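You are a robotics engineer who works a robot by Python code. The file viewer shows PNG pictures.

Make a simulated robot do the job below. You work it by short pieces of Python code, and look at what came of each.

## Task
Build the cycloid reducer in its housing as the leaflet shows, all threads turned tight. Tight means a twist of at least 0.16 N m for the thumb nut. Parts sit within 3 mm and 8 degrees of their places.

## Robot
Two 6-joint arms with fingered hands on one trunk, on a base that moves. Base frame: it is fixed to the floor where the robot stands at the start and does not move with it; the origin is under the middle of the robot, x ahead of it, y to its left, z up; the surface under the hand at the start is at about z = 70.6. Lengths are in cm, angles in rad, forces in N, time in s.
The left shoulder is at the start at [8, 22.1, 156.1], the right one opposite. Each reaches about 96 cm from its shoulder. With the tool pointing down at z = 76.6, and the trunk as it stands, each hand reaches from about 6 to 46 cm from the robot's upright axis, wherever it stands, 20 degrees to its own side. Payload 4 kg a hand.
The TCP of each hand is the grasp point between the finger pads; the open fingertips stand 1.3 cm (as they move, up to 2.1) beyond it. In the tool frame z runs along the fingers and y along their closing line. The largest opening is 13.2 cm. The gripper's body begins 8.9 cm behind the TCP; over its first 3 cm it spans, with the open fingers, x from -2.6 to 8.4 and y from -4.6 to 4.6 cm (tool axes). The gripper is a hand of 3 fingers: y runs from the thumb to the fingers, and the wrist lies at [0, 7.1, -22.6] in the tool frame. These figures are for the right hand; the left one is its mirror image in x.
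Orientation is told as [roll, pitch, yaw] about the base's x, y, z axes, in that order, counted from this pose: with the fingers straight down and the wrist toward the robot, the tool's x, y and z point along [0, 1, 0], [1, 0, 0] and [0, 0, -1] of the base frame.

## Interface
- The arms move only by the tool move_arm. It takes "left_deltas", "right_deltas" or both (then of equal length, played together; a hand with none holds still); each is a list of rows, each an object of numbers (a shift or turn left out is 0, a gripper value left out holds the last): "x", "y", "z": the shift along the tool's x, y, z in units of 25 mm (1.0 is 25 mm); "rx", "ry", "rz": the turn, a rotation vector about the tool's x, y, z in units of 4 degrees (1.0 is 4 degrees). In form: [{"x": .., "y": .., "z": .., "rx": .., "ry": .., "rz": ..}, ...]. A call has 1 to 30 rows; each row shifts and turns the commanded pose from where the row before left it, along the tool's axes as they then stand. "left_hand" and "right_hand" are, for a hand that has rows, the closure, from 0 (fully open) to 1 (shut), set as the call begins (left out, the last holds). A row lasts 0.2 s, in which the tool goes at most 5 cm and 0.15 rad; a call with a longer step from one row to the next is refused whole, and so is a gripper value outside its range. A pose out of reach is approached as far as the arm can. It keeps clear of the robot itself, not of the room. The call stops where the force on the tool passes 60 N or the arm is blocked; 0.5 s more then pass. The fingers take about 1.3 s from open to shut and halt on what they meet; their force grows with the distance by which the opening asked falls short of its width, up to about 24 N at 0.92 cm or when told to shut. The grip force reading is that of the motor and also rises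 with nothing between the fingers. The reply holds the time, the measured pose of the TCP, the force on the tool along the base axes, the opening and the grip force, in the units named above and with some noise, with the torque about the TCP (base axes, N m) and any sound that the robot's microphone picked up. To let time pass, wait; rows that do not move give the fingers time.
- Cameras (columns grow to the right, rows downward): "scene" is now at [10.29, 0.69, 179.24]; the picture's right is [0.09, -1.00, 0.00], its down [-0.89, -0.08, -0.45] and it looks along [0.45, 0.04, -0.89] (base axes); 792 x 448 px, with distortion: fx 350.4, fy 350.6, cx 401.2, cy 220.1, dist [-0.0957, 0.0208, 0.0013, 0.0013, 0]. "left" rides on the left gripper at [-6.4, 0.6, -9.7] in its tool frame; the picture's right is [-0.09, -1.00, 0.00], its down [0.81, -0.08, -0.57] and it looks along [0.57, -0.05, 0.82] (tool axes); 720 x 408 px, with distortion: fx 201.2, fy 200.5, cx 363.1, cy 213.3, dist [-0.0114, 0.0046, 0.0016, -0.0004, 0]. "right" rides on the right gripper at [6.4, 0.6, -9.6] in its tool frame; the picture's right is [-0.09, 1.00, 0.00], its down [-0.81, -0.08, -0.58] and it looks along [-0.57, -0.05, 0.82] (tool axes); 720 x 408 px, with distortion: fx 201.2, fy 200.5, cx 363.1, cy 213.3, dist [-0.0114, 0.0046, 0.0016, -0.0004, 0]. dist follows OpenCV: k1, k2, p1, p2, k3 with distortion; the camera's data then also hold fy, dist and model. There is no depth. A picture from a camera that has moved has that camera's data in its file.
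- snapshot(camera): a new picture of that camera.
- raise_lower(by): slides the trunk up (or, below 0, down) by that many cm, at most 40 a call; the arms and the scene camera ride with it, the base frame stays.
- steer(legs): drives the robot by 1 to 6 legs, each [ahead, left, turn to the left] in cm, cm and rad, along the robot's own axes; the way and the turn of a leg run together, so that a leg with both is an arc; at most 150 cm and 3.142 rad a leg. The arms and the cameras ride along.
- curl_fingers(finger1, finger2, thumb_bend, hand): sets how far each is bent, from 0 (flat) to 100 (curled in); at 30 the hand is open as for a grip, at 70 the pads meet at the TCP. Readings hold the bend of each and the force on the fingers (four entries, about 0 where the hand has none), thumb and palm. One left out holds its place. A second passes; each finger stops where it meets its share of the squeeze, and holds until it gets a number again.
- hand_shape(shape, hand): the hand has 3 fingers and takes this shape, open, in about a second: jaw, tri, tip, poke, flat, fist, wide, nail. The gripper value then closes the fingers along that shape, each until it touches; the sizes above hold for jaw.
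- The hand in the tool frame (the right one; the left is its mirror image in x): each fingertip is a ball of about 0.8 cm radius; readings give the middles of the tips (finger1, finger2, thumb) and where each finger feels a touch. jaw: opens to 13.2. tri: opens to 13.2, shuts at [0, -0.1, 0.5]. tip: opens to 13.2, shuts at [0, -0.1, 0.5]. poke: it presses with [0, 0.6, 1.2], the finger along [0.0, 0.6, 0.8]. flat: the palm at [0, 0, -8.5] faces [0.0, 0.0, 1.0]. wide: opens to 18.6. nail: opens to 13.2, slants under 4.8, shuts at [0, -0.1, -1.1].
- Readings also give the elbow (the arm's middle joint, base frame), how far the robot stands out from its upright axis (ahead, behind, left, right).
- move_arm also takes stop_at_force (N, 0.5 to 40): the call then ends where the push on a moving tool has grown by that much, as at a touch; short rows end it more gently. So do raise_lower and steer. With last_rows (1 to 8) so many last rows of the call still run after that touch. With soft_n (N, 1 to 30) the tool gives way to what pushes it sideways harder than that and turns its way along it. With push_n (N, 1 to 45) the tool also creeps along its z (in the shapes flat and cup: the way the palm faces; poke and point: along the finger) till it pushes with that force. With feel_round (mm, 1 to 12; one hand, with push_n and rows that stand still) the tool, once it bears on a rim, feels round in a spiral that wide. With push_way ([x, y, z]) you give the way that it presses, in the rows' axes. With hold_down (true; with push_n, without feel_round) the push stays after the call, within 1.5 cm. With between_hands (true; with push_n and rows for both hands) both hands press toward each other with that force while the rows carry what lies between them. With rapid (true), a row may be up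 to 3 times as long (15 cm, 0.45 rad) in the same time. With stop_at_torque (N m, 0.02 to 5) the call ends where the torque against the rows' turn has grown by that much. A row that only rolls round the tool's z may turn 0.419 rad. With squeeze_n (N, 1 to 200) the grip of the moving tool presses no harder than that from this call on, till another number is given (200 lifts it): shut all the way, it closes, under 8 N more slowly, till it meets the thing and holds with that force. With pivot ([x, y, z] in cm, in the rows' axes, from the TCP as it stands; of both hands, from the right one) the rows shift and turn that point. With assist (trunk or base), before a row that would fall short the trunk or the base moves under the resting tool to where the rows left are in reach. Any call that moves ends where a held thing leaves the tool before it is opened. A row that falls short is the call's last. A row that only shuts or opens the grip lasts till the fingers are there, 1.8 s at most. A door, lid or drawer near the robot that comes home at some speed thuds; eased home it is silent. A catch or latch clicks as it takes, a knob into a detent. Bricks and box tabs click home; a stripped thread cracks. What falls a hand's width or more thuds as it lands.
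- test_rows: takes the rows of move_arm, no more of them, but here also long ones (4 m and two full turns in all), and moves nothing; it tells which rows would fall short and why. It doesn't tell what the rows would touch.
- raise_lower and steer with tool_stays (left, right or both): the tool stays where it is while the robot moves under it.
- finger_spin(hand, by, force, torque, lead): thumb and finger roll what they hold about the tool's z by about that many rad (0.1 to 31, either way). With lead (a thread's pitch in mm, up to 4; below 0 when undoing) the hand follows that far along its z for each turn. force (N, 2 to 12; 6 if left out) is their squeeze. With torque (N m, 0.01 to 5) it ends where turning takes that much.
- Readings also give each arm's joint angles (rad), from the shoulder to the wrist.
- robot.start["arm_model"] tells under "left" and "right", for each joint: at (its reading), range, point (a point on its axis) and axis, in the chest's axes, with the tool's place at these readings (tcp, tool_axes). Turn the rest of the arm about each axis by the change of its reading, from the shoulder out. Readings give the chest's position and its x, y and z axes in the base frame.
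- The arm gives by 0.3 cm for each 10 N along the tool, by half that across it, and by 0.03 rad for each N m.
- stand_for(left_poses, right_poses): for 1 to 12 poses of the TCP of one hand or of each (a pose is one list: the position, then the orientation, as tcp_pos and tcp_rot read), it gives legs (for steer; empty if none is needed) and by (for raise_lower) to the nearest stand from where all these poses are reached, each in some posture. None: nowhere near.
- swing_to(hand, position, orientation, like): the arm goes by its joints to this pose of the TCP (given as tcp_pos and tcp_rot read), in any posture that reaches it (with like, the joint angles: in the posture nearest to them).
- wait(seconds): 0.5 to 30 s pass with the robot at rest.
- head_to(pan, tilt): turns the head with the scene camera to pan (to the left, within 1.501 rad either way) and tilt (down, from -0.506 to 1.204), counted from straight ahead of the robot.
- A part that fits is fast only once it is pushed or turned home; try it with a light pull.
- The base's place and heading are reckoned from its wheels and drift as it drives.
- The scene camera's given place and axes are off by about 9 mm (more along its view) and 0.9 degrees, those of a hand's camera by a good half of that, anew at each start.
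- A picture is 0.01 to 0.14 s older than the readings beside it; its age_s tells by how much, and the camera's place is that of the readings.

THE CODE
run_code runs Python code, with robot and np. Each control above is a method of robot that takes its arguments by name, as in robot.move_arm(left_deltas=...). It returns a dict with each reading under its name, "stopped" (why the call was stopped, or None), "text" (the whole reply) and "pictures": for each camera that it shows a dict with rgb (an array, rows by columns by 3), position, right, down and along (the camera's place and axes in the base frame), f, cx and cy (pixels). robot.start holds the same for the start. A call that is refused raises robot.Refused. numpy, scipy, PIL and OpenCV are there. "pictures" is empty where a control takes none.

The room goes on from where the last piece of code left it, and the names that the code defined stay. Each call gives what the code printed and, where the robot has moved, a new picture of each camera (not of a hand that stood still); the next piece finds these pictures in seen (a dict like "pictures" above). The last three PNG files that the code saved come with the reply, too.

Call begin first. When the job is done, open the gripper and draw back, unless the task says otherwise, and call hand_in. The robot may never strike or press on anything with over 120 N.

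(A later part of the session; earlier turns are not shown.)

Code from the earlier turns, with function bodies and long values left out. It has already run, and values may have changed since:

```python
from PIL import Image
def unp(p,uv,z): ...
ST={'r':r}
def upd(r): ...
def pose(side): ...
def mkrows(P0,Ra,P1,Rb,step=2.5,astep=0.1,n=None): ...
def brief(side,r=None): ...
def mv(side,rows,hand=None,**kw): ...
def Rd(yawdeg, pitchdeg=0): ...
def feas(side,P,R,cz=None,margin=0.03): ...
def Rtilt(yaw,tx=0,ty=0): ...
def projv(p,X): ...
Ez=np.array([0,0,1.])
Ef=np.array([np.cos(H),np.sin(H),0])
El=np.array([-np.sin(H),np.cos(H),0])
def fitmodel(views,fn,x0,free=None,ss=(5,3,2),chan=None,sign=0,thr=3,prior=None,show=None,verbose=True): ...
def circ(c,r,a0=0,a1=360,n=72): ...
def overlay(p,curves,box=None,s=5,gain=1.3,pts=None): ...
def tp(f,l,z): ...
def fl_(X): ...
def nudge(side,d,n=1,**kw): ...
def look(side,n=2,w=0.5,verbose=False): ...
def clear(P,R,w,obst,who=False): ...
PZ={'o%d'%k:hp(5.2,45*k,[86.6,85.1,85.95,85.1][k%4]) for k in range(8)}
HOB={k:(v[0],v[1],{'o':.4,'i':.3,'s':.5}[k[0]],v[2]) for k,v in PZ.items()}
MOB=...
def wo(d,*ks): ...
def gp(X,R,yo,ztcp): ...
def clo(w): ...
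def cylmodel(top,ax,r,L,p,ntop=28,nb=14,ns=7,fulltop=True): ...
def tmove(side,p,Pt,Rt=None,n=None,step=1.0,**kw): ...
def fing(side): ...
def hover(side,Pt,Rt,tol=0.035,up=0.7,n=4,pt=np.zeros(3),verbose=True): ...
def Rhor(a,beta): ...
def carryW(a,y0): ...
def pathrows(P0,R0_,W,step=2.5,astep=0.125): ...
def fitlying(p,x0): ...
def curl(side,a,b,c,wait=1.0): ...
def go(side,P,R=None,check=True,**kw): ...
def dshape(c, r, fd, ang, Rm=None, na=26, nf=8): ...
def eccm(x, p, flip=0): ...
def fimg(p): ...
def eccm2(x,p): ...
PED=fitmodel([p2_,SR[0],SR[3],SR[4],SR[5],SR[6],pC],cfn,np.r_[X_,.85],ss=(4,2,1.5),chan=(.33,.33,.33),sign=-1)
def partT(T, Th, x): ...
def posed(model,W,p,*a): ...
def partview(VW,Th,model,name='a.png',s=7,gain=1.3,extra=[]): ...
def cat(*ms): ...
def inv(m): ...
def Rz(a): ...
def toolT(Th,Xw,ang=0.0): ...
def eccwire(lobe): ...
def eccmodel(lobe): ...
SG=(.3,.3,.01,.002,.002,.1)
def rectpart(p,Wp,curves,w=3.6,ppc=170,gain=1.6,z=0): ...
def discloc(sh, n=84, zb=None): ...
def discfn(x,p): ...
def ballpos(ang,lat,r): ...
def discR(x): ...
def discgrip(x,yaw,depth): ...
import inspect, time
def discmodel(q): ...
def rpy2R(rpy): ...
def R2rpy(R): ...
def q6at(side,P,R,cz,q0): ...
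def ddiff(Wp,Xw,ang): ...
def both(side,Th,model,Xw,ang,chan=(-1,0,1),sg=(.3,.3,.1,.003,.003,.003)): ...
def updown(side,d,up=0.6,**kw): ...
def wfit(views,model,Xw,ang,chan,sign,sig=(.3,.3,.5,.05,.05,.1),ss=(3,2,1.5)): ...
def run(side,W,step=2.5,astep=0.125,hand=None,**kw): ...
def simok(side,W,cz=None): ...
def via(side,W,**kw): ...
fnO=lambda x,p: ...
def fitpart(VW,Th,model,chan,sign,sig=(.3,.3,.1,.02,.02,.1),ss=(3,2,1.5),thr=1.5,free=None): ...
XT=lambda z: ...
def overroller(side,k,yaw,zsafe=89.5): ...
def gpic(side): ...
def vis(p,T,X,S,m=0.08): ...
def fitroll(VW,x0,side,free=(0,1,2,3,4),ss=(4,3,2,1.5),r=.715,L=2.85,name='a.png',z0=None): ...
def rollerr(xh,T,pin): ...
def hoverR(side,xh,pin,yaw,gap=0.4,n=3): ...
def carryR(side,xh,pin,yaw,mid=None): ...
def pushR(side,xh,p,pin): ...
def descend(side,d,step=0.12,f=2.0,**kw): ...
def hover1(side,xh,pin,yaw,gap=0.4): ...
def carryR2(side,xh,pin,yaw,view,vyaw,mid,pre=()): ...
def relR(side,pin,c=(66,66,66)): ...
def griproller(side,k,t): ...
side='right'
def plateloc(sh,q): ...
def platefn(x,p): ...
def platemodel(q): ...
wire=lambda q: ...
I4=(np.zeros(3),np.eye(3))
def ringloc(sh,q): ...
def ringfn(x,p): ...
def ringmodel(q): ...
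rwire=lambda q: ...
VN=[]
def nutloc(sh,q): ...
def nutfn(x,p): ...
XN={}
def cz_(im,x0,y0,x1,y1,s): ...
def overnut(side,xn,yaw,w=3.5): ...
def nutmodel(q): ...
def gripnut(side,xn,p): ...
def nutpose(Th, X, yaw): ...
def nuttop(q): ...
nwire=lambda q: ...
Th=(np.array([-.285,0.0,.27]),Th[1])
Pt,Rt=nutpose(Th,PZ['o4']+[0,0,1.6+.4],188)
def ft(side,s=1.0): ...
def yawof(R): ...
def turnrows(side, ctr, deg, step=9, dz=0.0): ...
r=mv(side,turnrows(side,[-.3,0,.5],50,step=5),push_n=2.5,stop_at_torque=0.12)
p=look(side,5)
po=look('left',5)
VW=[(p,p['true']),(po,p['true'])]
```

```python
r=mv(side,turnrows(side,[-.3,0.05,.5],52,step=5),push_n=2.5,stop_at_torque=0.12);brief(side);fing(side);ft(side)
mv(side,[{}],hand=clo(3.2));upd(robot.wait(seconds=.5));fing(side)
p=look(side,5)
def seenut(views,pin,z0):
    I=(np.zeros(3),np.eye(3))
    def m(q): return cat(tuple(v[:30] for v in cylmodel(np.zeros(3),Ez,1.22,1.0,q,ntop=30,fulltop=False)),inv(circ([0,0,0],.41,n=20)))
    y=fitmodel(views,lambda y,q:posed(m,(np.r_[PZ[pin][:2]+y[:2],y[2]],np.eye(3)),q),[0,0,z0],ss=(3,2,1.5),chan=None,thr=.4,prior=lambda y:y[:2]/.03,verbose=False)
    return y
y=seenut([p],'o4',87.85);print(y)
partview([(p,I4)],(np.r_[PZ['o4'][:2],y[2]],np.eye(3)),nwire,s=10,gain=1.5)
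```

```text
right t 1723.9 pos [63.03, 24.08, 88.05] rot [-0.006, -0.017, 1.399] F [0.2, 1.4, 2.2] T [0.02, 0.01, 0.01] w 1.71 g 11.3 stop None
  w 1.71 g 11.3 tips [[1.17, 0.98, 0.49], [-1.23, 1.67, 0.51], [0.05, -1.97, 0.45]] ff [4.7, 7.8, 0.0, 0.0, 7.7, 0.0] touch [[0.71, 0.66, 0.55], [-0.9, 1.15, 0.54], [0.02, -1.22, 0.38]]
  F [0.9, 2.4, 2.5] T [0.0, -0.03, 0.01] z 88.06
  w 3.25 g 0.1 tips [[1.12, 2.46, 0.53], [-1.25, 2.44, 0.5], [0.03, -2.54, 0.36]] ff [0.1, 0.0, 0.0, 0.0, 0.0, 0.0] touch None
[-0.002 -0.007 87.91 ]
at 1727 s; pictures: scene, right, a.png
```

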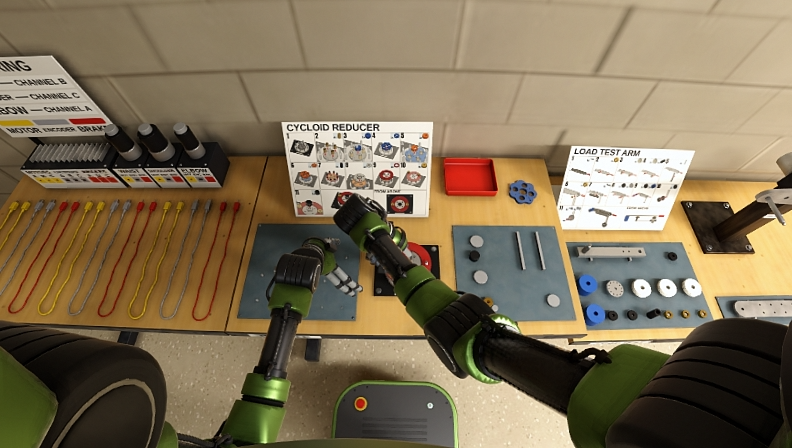

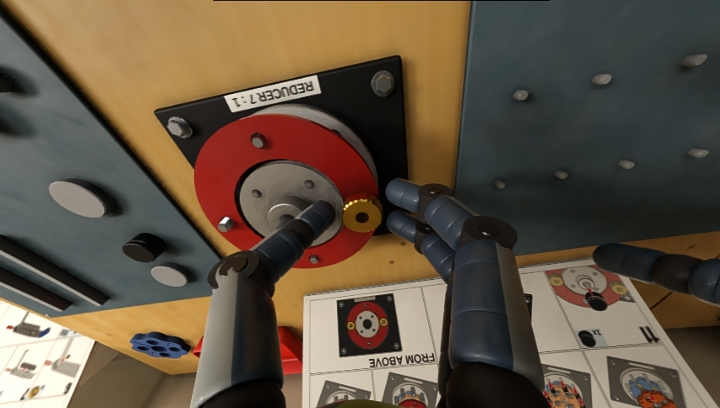

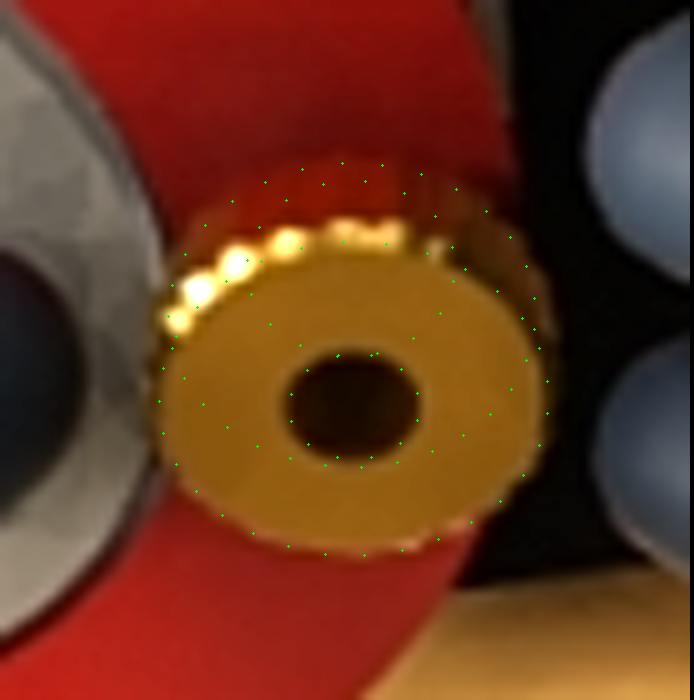

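```python
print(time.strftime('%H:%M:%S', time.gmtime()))
CT=np.array([0,.2,.15])
def nutgrip(pin,z,yaw):
    R=Rtilt(yaw,-.5,0);return np.r_[PZ[pin][:2],z]-R@CT,R
def back(side,pin,z,yaw0,p):
    # open fingers: swing back to yaw0 round the nut
    T=p['true'];ya=yawof(T[1]);ya=ya%360 if side=='right' else (ya%360-360)
    n=int(np.ceil(abs(yaw0-ya)/8));rows=[];Pp,Rp_=T
    for i in range(1,n+1):
        Pn,Rn=nutgrip(pin,z,ya+(yaw0-ya)*i/n);rows+=mkrows(Pp,Rp_,Pn,Rn,n=1);Pp,Rp_=Pn,Rn
    r=mv(side,rows,stop_at_force=4)
    if r['stopped']: raise RuntimeError(r['stopped'])
def stroke(side,pin,z,p,yaw0,yaw1,sq=9,tq=.12,step=7,push=2.0):
    back(side,pin,z,yaw0,p)
    p=look(side,3);y=seenut([p],pin,z);T=p['true'];t=T[1].T@(np.r_[PZ[pin][:2]+y[:2],y[2]]-T[0])
    if np.hypot(t[0],t[1]-.2)>.13 or abs(t[2]-.15)>.15:
        updown(side,nutgrip(pin,y[2],yaw0)[0]-T[0],up=.4);p=look(side,3);y=seenut([p],pin,z);T=p['true'];t=T[1].T@(np.r_[PZ[pin][:2]+y[:2],y[2]]-T[0])
    mv(side,[{}],hand=1.0,squeeze_n=sq);upd(robot.wait(seconds=.5));ff=ST['r'][side+'_finger forces'];F0=ST['r'][side+'_ft_force']
    ya=yawof(pose(side)[1])
    r=mv(side,turnrows(side,[t[0],t[1],.5],yaw0-yaw1,step=step),push_n=push,stop_at_torque=tq);st=r['stopped'];Tq=r[side+'_wrist_torque'][2];F=r[side+'_ft_force']
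    turned=(ya-yawof(pose(side)[1]))%360
    print('z %.3f t'%y[2],t.round(2),'ff',ff[:2],ff[4],'F0',F0,'F',F,'Tz',Tq,'turned %.0f'%turned,st)
    if st: return y[2],None,st
    mv(side,[{}],hand=clo(3.15));p=look(side,2,w=.5)
    return y[2],p,st
z=y[2]
for i in range(4):
    z,p,st=stroke(side,'o4',z,p,190,86)
    if st: break
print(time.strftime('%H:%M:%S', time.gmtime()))
if p: y=seenut([p],'o4',z);print(y);partview([(p,I4)],(np.r_[PZ['o4'][:2],y[2]],np.eye(3)),nwire,s=10,gain=1.5)
```

```text
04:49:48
z 88.226 t [0.27 0.22 0.15] ff [1.9, 3.6] 5.5 F0 [-0.4, 0.8, 1.7] F [-2.5, 6.2, 1.7] Tz 0.04 turned 104 None
z 87.824 t [0.08 0.15 0.1 ] ff [2.2, 2.8] 6.3 F0 [1.0, -0.2, -0.7] F [-0.1, 1.1, 1.7] Tz 0.03 turned 104 None
z 88.153 t [0.33 0.13 0.05] ff [4.6, 5.7] 6.6 F0 [-2.6, 1.1, 0.3] F [-5.7, 8.9, 2.1] Tz 0.05 turned 103 None
z 87.742 t [0.1  0.14 0.15] ff [4.2, 2.9] 4.9 F0 [-1.8, -0.4, 0.4] F [-2.5, 3.2, 0.8] Tz 0.04 turned 103 None
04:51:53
[-0.001 -0.027 87.763]
at 1786 s; pictures: scene, right, a.png
```

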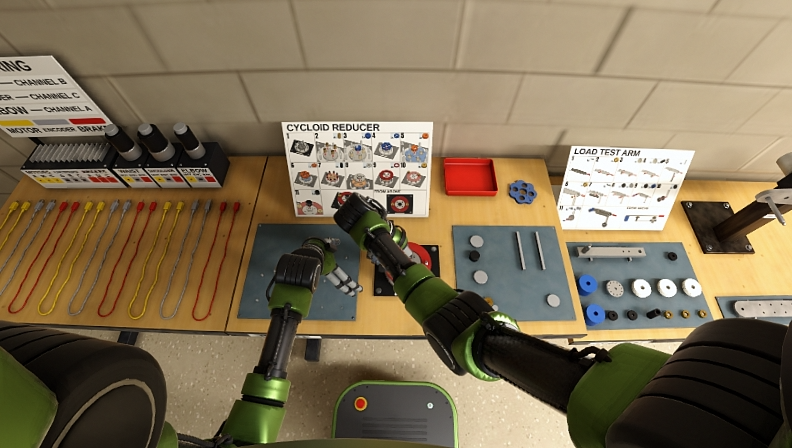

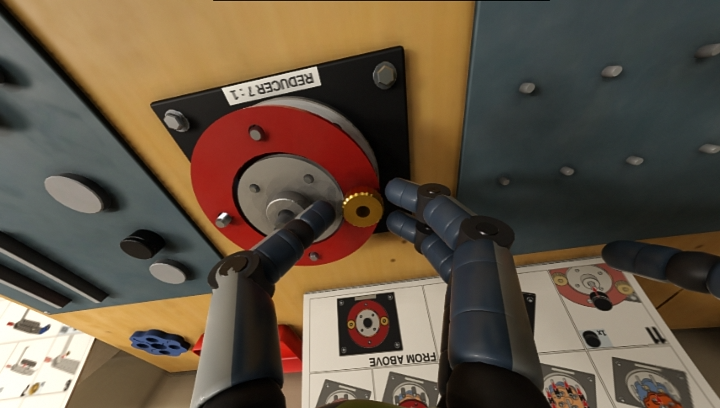

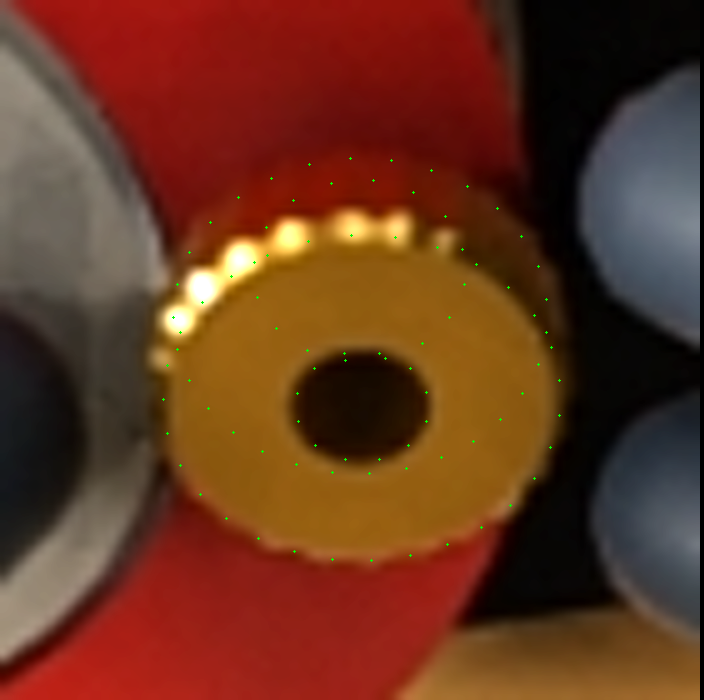

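```python
def stroke(side,pin,z,p,yaw0,yaw1,sq=9,tq=.12,step=7,push=2.0,meas=True):
    back(side,pin,z,yaw0,p)
    X=np.r_[PZ[pin][:2],z]
    p=look(side,2);T=p['true'];t=T[1].T@(X-T[0])
    if np.hypot(t[0],t[1]-.2)>.13 or abs(t[2]-.15)>.13:
        updown(side,nutgrip(pin,z,yaw0)[0]-T[0],up=.4);p=look(side,2);T=p['true'];t=T[1].T@(X-T[0])
    mv(side,[{}],hand=1.0,squeeze_n=sq);upd(robot.wait(seconds=.5));ff=ST['r'][side+'_finger forces'];F0=ST['r'][side+'_ft_force']
    ya=yawof(pose(side)[1]);ST['ctr']=[t[0],t[1],.5]
    r=mv(side,turnrows(side,ST['ctr'],yaw0-yaw1,step=step),push_n=push,stop_at_torque=tq);st=r['stopped'];Tq=r[side+'_wrist_torque'][2];F=r[side+'_ft_force']
    turned=(ya-yawof(pose(side)[1]))%360;z-=turned/360*.125
    print('t',t.round(2),'ff',ff[:2],ff[4],'F0',F0,'F',F,'Tz',Tq,'turned %.0f'%turned,st,end=' ')
    if st: return z,None,st
    mv(side,[{}],hand=clo(3.15));p=look(side,2,w=.5)
    if meas:
        y=seenut([p],pin,z);print('z pred %.3f meas %.3f'%(z,y[2]))
        if abs(y[2]-z)<.12: z=.7*z+.3*y[2]
    return z,p,st
z=87.76
for i in range(7):
    z,p,st=stroke(side,'o4',z,p,190,86)
    if st: break
if p: partview([(p,I4)],(np.r_[PZ['o4'][:2],z],np.eye(3)),nwire,s=10,gain=1.5)
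```

```text
t [0.11 0.2  0.05] ff [5.4, 3.8] 6.5 F0 [-2.7, -1.3, 0.5] F [-2.2, 0.2, 1.6] Tz 0.02 turned 104 None z pred 87.724 meas 87.728
t [-0.06  0.22  0.16] ff [2.8, 3.5] 6.2 F0 [-0.5, 1.2, 0.3] F [2.2, 0.3, 1.7] Tz 0.06 turned 104 None z pred 87.689 meas 87.660
t [0.11 0.16 0.09] ff [3.7, 3.1] 7.3 F0 [0.6, -1.0, -0.5] F [0.2, 0.6, 1.1] Tz 0.04 turned 104 None z pred 87.645 meas 87.666
t [-0.01  0.14  0.19] ff [3.9, 4.3] 8.6 F0 [0.8, 0.5, 0.1] F [-0.2, 1.1, 2.3] Tz 0.03 turned 104 None z pred 87.615 meas 87.613
t [0.12 0.22 0.22] ff [4.2, 3.3] 6.9 F0 [-0.2, -0.4, -0.5] F [-0.6, 2.0, 2.1] Tz 0.01 turned 104 None z pred 87.579 meas 87.582
t [0.01 0.18 0.15] ff [3.9, 3.9] 10.3 F0 [2.4, 0.6, -0.1] F [-0.7, -1.3, 1.9] Tz 0.04 turned 104 None z pred 87.543 meas 87.545
t [0.02 0.15 0.08] ff [4.1, 3.2] 9.8 F0 [2.4, 0.6, 0.6] F [-0.5, -0.6, 0.3] Tz 0.02 turned 104 None z pred 87.508 meas 87.517
at 1873 s; pictures: scene, right, a.png
```

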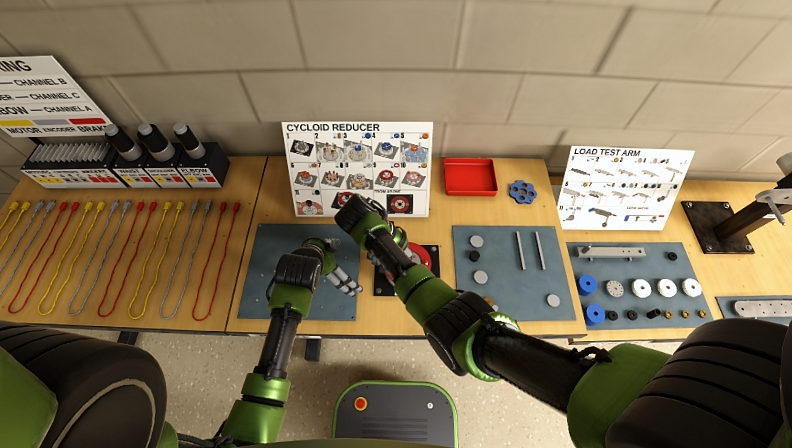

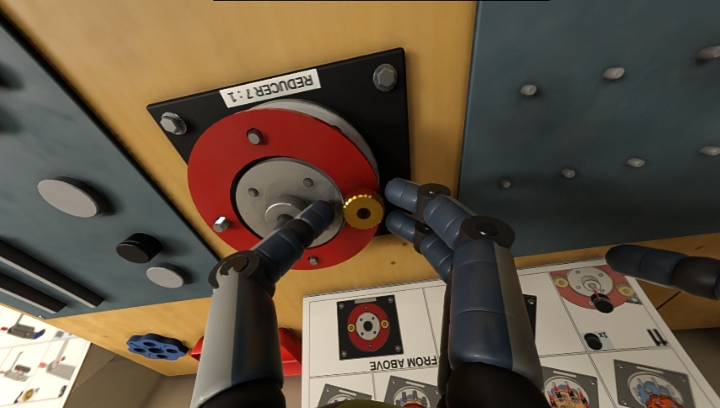

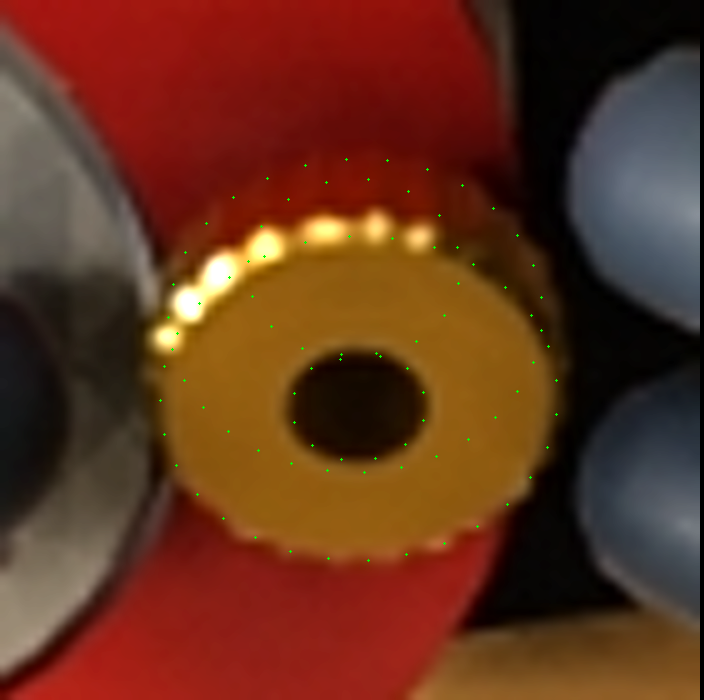

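```python
for i in range(10):
    z,p,st=stroke(side,'o4',z,p,190,86,step=5,tq=.11)
    if st: break
ft(side);fing(side)
```

```text
t [0.   0.14 0.15] ff [3.4, 3.9] 9.8 F0 [1.4, -0.1, 0.5] F [-3.2, 0.8, 1.8] Tz 0.05 turned 103 None z pred 87.475 meas 87.486
t [-0.07  0.22  0.06] ff [4.1, 5.3] 10.6 F0 [1.5, -0.2, 0.6] F [0.2, 0.0, 1.2] Tz 0.04 turned 104 None z pred 87.442 meas 87.437
t [0.01 0.22 0.17] ff [3.3, 2.8] 6.9 F0 [1.0, -0.9, 0.3] F [-0.2, 1.4, 0.2] Tz 0.05 turned 104 None z pred 87.404 meas 87.380
t [0.01 0.1  0.13] ff [2.6, 4.4] 8.5 F0 [2.3, 1.2, 0.2] F [-0.1, 1.6, 2.1] Tz 0.05 turned 104 None z pred 87.361 meas 87.383
t [0.11 0.18 0.14] ff [3.7, 4.3] 9.1 F0 [1.6, -0.1, -0.5] F [1.5, 1.2, 1.8] Tz 0.01 turned 104 None z pred 87.332 meas 87.332
t [0.   0.22 0.28] ff [3.5, 4.5] 8.3 F0 [0.6, -0.8, 0.1] F [0.3, 3.3, 0.4] Tz 0.04 turned 46 stopped in row 11 (right hand): the torque grew by the amount asked; the commanded pose is now the measured one   F [1.3, 0.7, 1.8] T [0.01, 0.0, 0.05] z 87.45
  w 1.8 g 8.7 tips [[1.3, 1.59, 0.56], [-1.17, 1.73, 0.48], [0.02, -1.68, 0.4]] ff [4.9, 5.4, 0.0, 0.0, 8.1, 0.1] touch [[0.86, 1.11, 0.55], [-0.76, 1.17, 0.53], [-0.02, -1.16, 0.37]]
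at 1955 s; pictures: scene, right
```

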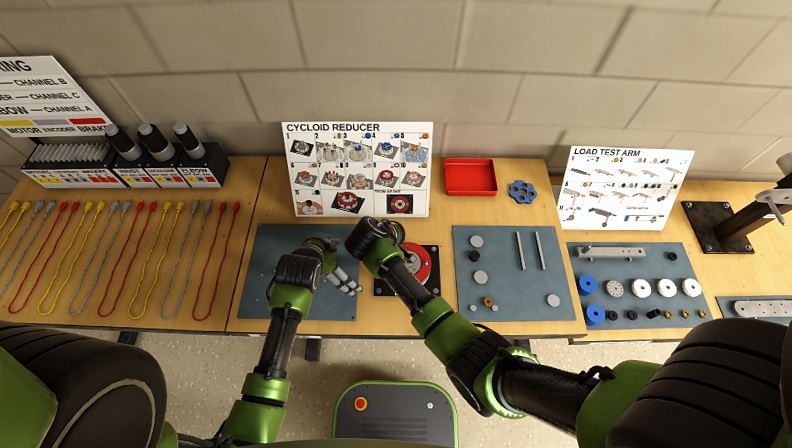

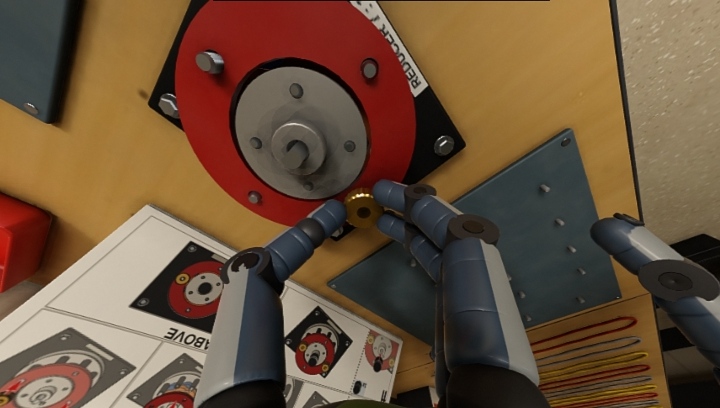

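```python
def mt(side,n=6):
    A=[]
    for i in range(n):
        r=upd(robot.wait(seconds=.5));A.append(r[side+'_wrist_torque']+r[side+'_ft_force'])
    return np.mean(A,0)
def sounds(r): return [l for l in r['text'].split('\n') if any(w in l.lower() for w in ('sound','crack','click','hear','thud'))]
def tighten(side,goal=.24,step=2,n=20,ctr=None):
    ctr=ctr or ST['ctr'];y0=yawof(pose(side)[1]);tot=0
    for i in range(n):
        r=mv(side,turnrows(side,ctr,step,step=step));tot+=step;m=mt(side,4)
        print(tot,'T',m[:3].round(3),'F',m[3:].round(1),'yaw %.1f'%(yawof(pose(side)[1])%360),ST['r'][side+'_finger forces'],sounds(r))
        if m[2]>=goal: break
    return m
mv(side,[{}],hand=1.0,squeeze_n=18);upd(robot.wait(seconds=1));fing(side);print(mt(side))
m=tighten(side,.23,2,12)
```

```text
w 1.88 g 18.1 tips [[1.24, 1.49, 0.45], [-1.17, 1.73, 0.48], [-0.01, -1.62, 0.3]] ff [9.1, 10.0, 0.0, 0.0, 16.8, 0.0] touch [[0.81, 1.15, 0.39], [-0.8, 1.26, 0.54], [0.03, -0.98, 0.44]]
[ 0.022  0.013  0.057  1.033  0.217 -0.183]
2 T [0.02  0.038 0.132] F [ 0.  -1.3  1. ] yaw 141.7 [9.5, 9.5, 0.0, 0.0, 17.4, 0.0] []
4 T [ 0.012 -0.008  0.153] F [ 0.5  1.3 -0. ] yaw 139.6 [9.3, 10.2, 0.0, 0.0, 16.8, 0.0] []
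6 T [ 0.03  -0.005  0.145] F [-0.   1.6 -0.1] yaw 137.7 [9.4, 10.3, 0.0, 0.0, 16.8, 0.0] []
8 T [0.025 0.    0.198] F [0.7 1.6 0. ] yaw 135.8 [9.3, 10.2, 0.0, 0.0, 16.9, 0.0] []
10 T [ 0.038 -0.025  0.208] F [-0.4  1.5 -0.4] yaw 133.6 [9.6, 10.0, 0.0, 0.0, 16.6, 0.0] []
12 T [ 0.022 -0.01   0.218] F [-0.7  1.8  0. ] yaw 131.8 [9.4, 9.7, 0.0, 0.0, 16.0, 0.1] []
14 T [ 0.025 -0.     0.23 ] F [-0.2  1.8 -0.6] yaw 129.6 [9.7, 9.6, 0.0, 0.0, 16.3, 0.0] []
16 T [0.01  0.005 0.26 ] F [-1.9  2.  -0.2] yaw 127.9 [10.8, 9.9, 0.0, 0.1, 15.9, 0.1] []
at 1981 s; pictures: scene, right
```

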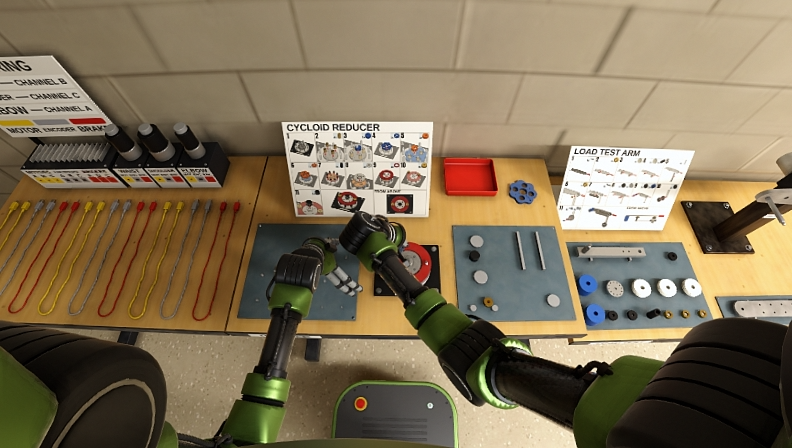

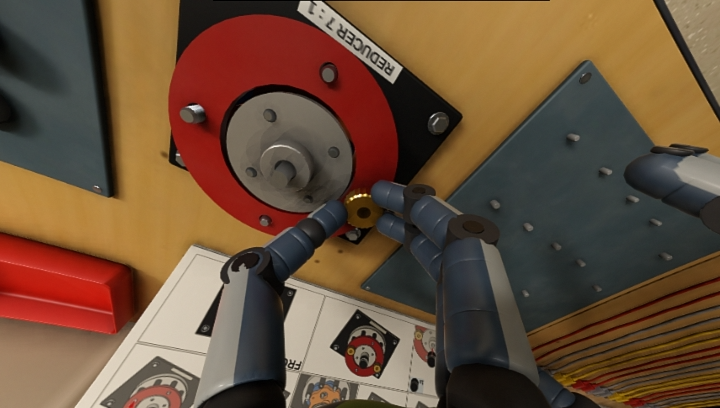

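```python
print('held',mt(side,6))
mv(side,[{}],hand=clo(3.2));upd(robot.wait(seconds=.5));print('free',mt(side,8))
p=look(side,4);print(seenut([p],'o4',87.3))
nudge(side,[0,0,3.5],n=4,stop_at_force=3)
HOB['nutL']=(*PZ['o4'][:2],1.25,87.32)
xn=np.r_[XN['nut1'][:2],82.45,0,0,1.245,.43]
pedB=unp(VN[0],projv(VN[0],np.r_[xn[:2],82][None])[0]+(np.array([188,70])/7-[35,33]),81.8);print(fl_(pedB),fl_(xn))
OBn=dict(wo(MOB,'nut1'),ped=(*PED[:2],.85,81.8),pedB=(*pedB[:2],.85,81.8))
print([(y,clear(gp(xn[:3],Rd(y),.2,82.55),Rd(y),3.4,OBn,True),len(feas('right',gp(xn[:3],Rd(y),.2,82.55),Rd(y)))) for y in range(60,200,10)])
```

```text
held [ 0.02   0.002  0.262 -2.017  2.1    0.183]
free [ 0.     0.002  0.011 -0.125 -0.1   -0.138]
[ 0.002 -0.053 87.284]
[-11.233 -24.25 ] [ -9.704 -22.481]
[(60, (-0.52, 'pedB'), 1), (70, (-0.48, 'pedB'), 1), (80, (-0.19, 'pedB'), 1), (90, (0.15, 'ped'), 1), (100, (0.27, 'ped'), 1), (110, (0.49, 'ped'), 1), (120, (0.22, 'ped'), 1), (130, (0.15, 'ped'), 1), (140, (0.21, 'ped'), 1), (150, (0.45, 'ped'), 1), (160, (0.15, 'pedB'), 1), (170, (-0.23, 'pedB'), 1), (180, (-0.53, 'pedB'), 1), (190, (-0.55, 'pedB'), 1)]
at 1992 s; pictures: scene, right
```

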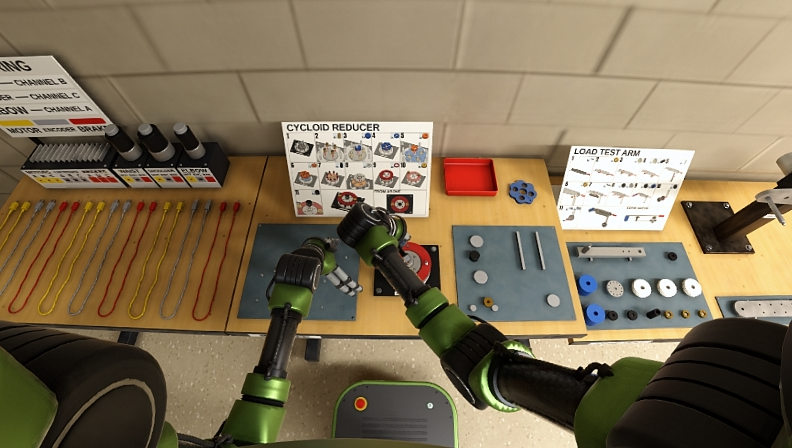

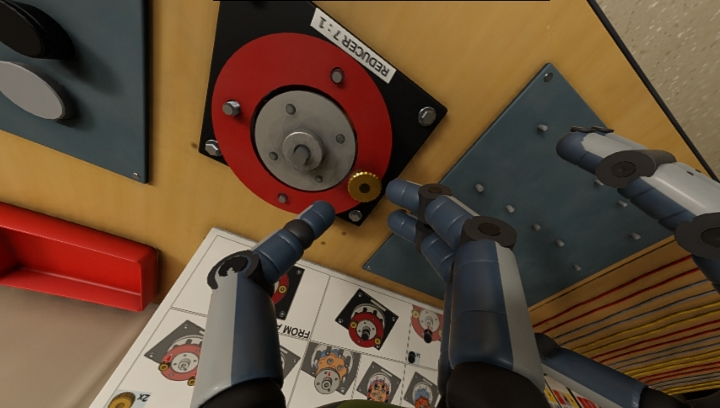

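```python
via(side,[(tp(-2,-8,91.5),Rd(125)),(tp(-9,-21,88),Rd(112))],hand=clo(3.3),squeeze_n=200)
def overnut(side,xn,yaw,w=3.3):
    R=Rtilt(yaw,-.5,0)
    via(side,[(gp(xn[:3],R,.2,84.6),R)],hand=clo(w),squeeze_n=200)
    p=look(side,4,verbose=True)
    x=fitmodel([p],nutfn,xn,free=[0,1],ss=(4,3,2,1.5),chan=(1,0,-1),sign=-1,thr=1);assert np.linalg.norm(x[:2]-xn[:2])<.4
    for i in range(4):
        Pg=gp(x[:3],R,.2,x[2]+.15)
        if i==0: tmove(side,p,Pg,R,step=.4,stop_at_force=3);brief(side)
        else: updown(side,.6*(Pg-T[0]),up=.4,stop_at_force=3)
        p=look(side,4);T=p['true']
        x=fitmodel([p],nutfn,x,free=[0,1],ss=(3,2,1.5),chan=(1,0,-1),sign=-1,thr=1,verbose=False)
        t=T[1].T@(x[:3]-T[0]);print('in tool',t,p['nm'])
        if np.hypot(t[0],t[1]-.2)<.09 and abs(t[2]-.15)<.12: break
    Image.fromarray(overlay(p,[nutfn(x,p)[0]],box=(290,150,430,250),s=6,gain=1.3)).save('a.png')
    return x,p
xn[2]=82.38;xn[5:]=[1.22,.41]
xn,p=overnut(side,xn,110)
```

```text
loc n 20 table 16 med 0.47 dpos [0.11  0.211 0.065] drot [-0.9  2.1 -1.6] sd 0.055
fit [50.986, -2.283, 82.38, 0.0, 0.0, 1.22, 0.41] n 51 med 0.37
right t 1998.6 pos [50.81, -2.6, 82.61] rot [0.003, -0.013, 1.819] F [-0.6, 1.0, -0.9] T [-0.04, -0.01, -0.04] w 3.34 g 0.0 stop None
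in tool [-0.091  0.169  0.338] 12
in tool [0.09  0.185 0.103] 14
in tool [0.044 0.152 0.184] 12
at 2005 s; pictures: scene, right, a.png
```

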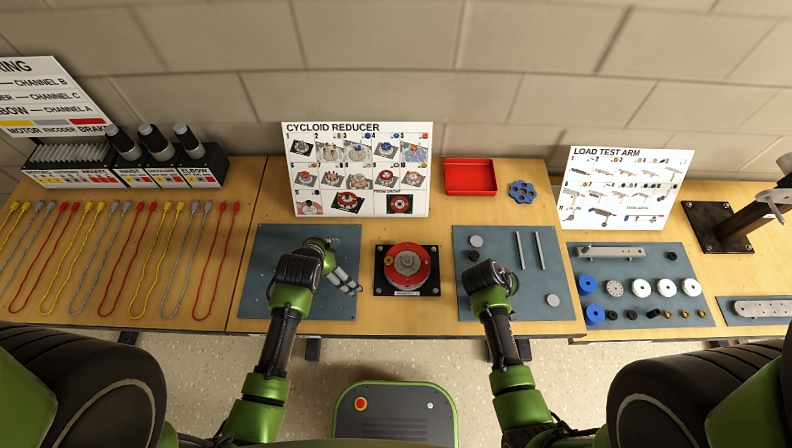

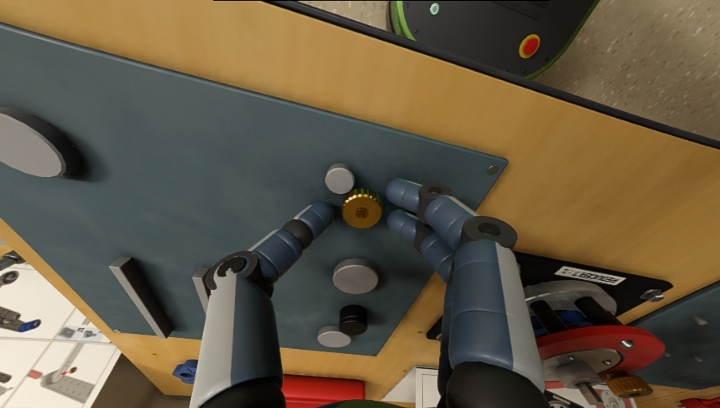

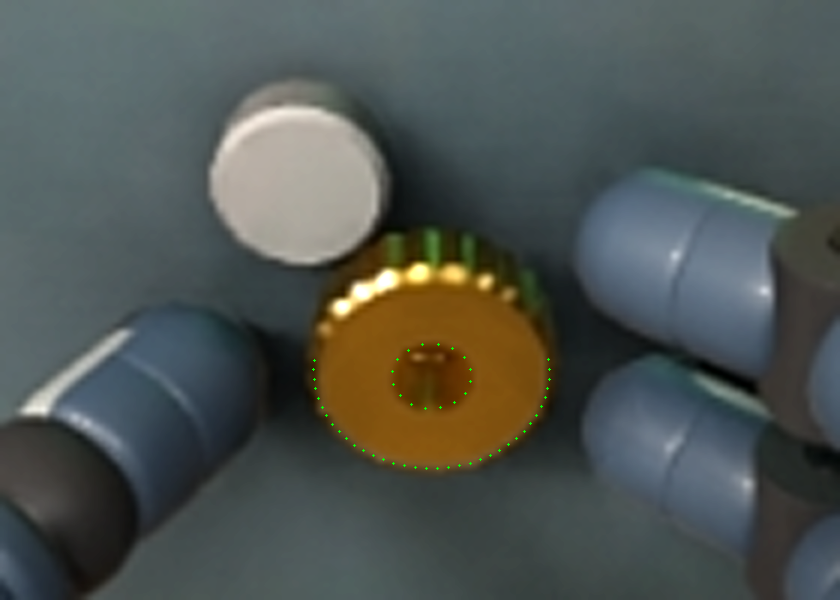

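```python
def gripnut(side,xn,p):
    T=p['true'];Th=(T[1].T@(xn[:3]-T[0]),T[1].T)
    mv(side,[{}],hand=1.0,squeeze_n=6);upd(robot.wait(seconds=1.5));fing(side)
    mv(side,[{}],hand=1.0,squeeze_n=11);upd(robot.wait(seconds=0.6));fing(side)
    nudge(side,[0,0,1.5],n=4,stop_at_force=3);assert not ST['r']['stopped'];p=look(side,4,w=1.5);fing(side)
    Th=fitpart([(p,p['true'])],Th,nuttop,(1,0,-1),-1,sig=SG,free=[0,1],ss=(4,3,2,1.5),thr=1);print(Th[0])
    partview([(p,p['true'])],Th,nwire,s=9,gain=1.4,name='c.png');return Th,p
Th,pn=gripnut(side,xn,p);MOB.pop('nut1')
Pa,Ra=pose(side)
via(side,[(Pa+[0,0,4],Ra),(tp(-4,-12,90.5),Rd(140)),(tp(-4,-3,91),Rd(170)),(tp(-3,3,90.4),Rd(185))],step=1.5,astep=.08)
p=look(side,5);po=look('left',5);VW=[(p,p['true']),(po,p['true'])];fing(side)
Th2=fitpart([(pn,pn['true'])],Th,nuttop,(1,0,-1),-1,sig=SG,free=[0,1],ss=(2,1.5),thr=1)
partview(VW,Th,nwire,s=10,gain=1.4)
```

```text
w 1.99 g 4.7 tips [[1.2, 1.54, 0.51], [-1.21, 1.71, 0.48], [0.02, -1.89, 0.34]] ff [1.2, 2.0, 0.0, 0.1, 3.2, 0.1] touch [[0.72, 1.06, 0.54], [-0.89, 1.15, 0.51], [-0.22, -1.24, 0.37]]
  w 1.82 g 8.3 tips [[1.22, 1.37, 0.54], [-1.21, 1.71, 0.48], [-0.04, -1.83, 0.37]] ff [2.6, 4.2, 0.0, 0.1, 6.7, 0.1] touch [[0.75, 0.96, 0.5], [-0.85, 1.17, 0.48], [-0.1, -1.15, 0.38]]
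  w 1.77 g 7.9 tips [[1.22, 1.37, 0.54], [-1.21, 1.71, 0.48], [-0.04, -1.83, 0.37]] ff [2.7, 4.0, 0.0, 0.1, 6.5, 0.0] touch [[0.72, 0.97, 0.49], [-0.78, 1.2, 0.45], [-0.04, -1.18, 0.41]]
fit [0.04, 0.02, 0.0, 0.0, 0.0, 0.0] n 52 med 0.17
[-0.     0.162  0.184]
  w 1.88 g 7.8 tips [[1.25, 1.45, 0.6], [-1.21, 1.71, 0.48], [-0.03, -1.86, 0.46]] ff [2.3, 4.4, 0.0, 0.0, 6.4, 0.0] touch [[0.78, 1.01, 0.47], [-0.75, 1.18, 0.58], [-0.08, -1.21, 0.34]]
fit [0.001, 0.0, 0.0, 0.0, 0.0, 0.0] n 52 med 0.17
at 2018 s; pictures: scene, right, c.png, a.png
```

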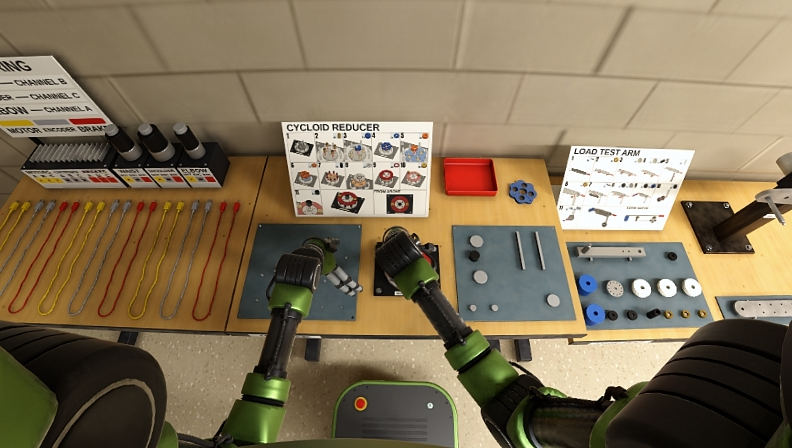

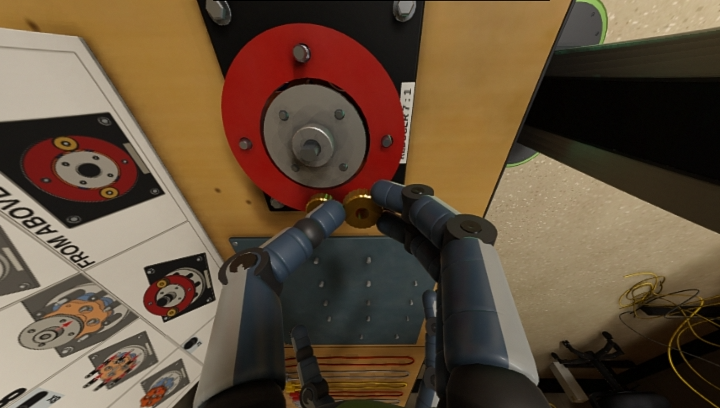

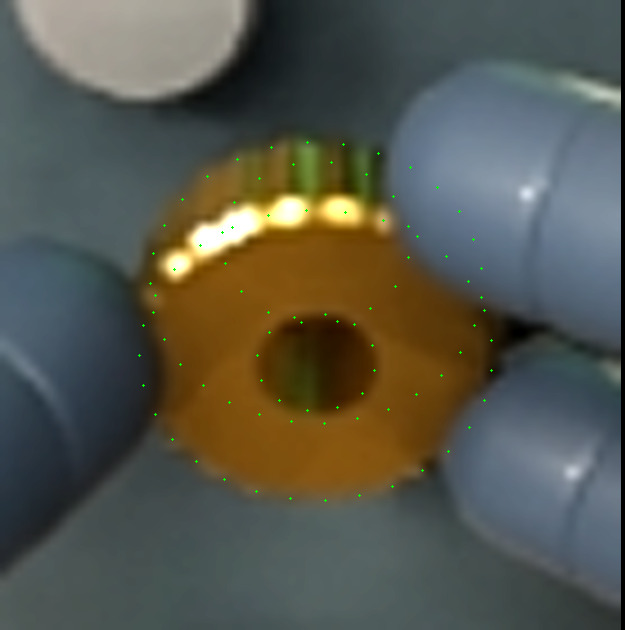

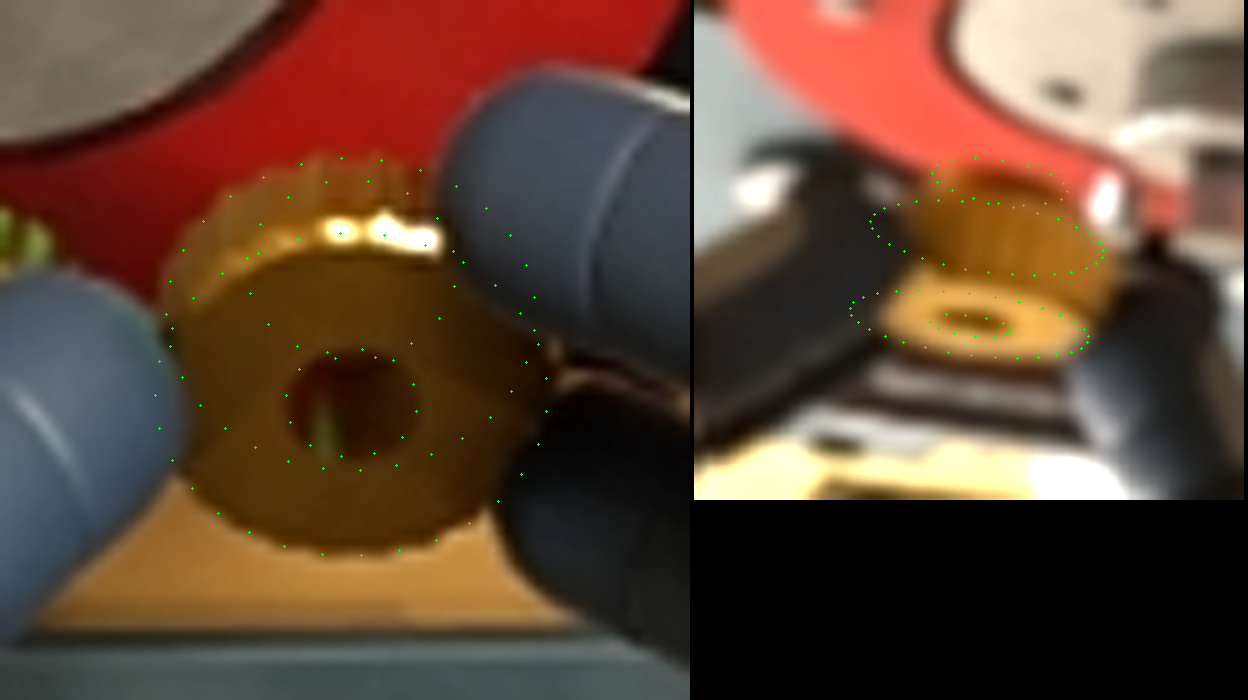

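```python
Th=(np.array([-.03,0.155,.22]),Th[1])
Pt,Rt=nutpose(Th,PZ['o0']+[0,0,1.6+.4],187)
via(side,[(tp(-3.5,-3,90.5),Rt),(Pt+[0,0,1.2],Rt),(Pt+[0,0,.5],Rt)],step=1.2,astep=.08)
p=hover(side,Pt,Rt,tol=.045,n=5,pt=Th[0]+[0,0,1.6]);po=look('left',5);VW=[(p,p['true']),(po,p['true'])]
partview(VW,Th,nwire,s=10,gain=1.5,extra=[circ(PZ['o0'],.3,n=10)[0]],name='b.png')
r=descend(side,1.0,step=.06,f=2);fing(side)
r=mv(side,[{}]*6,push_n=3);brief(side);fing(side);print(mt(side,3))
p=look(side,5);po=look('left',5);VW=[(p,p['true']),(po,p['true'])]
print(ddiff(partT(p['true'],Th,np.zeros(6)),PZ['o0'],0))
partview(VW,Th,nwire,s=10,gain=1.5,extra=[circ(PZ['o0'],.3,n=10)[0]])
```

```text
hover err [-0.012 -0.024 -0.037] [-4.8 -1.  -2.4] n 71
right t 2025.3 pos [62.41, 13.58, 88.02] rot [0.002, -0.004, -3.113] F [0.4, -1.2, -2.1] T [-0.04, 0.02, 0.01] w 1.87 g 7.4 stop stopped in row 11 (right hand): the force on the tool changed by as much as was asked; the commanded pose now lies on the row's line, as far along as the tool got
  w 1.87 g 7.4 tips [[1.29, 1.35, 0.53], [-1.1, 1.58, 0.54], [0.0, -1.88, 0.44]] ff [2.9, 5.1, 0.0, 0.0, 6.2, 0.0] touch [[0.73, 1.01, 0.52], [-0.75, 1.19, 0.45], [-0.13, -1.19, 0.4]]
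right t 2026.6 pos [62.58, 13.61, 88.03] rot [0.002, -0.003, -3.115] F [-0.8, -0.9, 2.5] T [0.0, 0.0, -0.01] w 1.84 g 11.5 stop None
  w 1.84 g 11.5 tips [[1.29, 1.35, 0.53], [-1.16, 1.61, 0.44], [0.1, -1.8, 0.38]] ff [4.8, 7.2, 0.1, 0.2, 9.2, 0.1] touch [[0.64, 1.0, 0.57], [-0.74, 1.18, 0.4], [-0.17, -1.16, 0.42]]
[ 0.01   0.017 -0.003 -1.    -1.033  2.467]
df 0.007 dl 0.024 z 87.881 tilt 4.7 -2.3 mrad turn 77.14 deg
at 2029 s; pictures: scene, right, b.png, a.png
```

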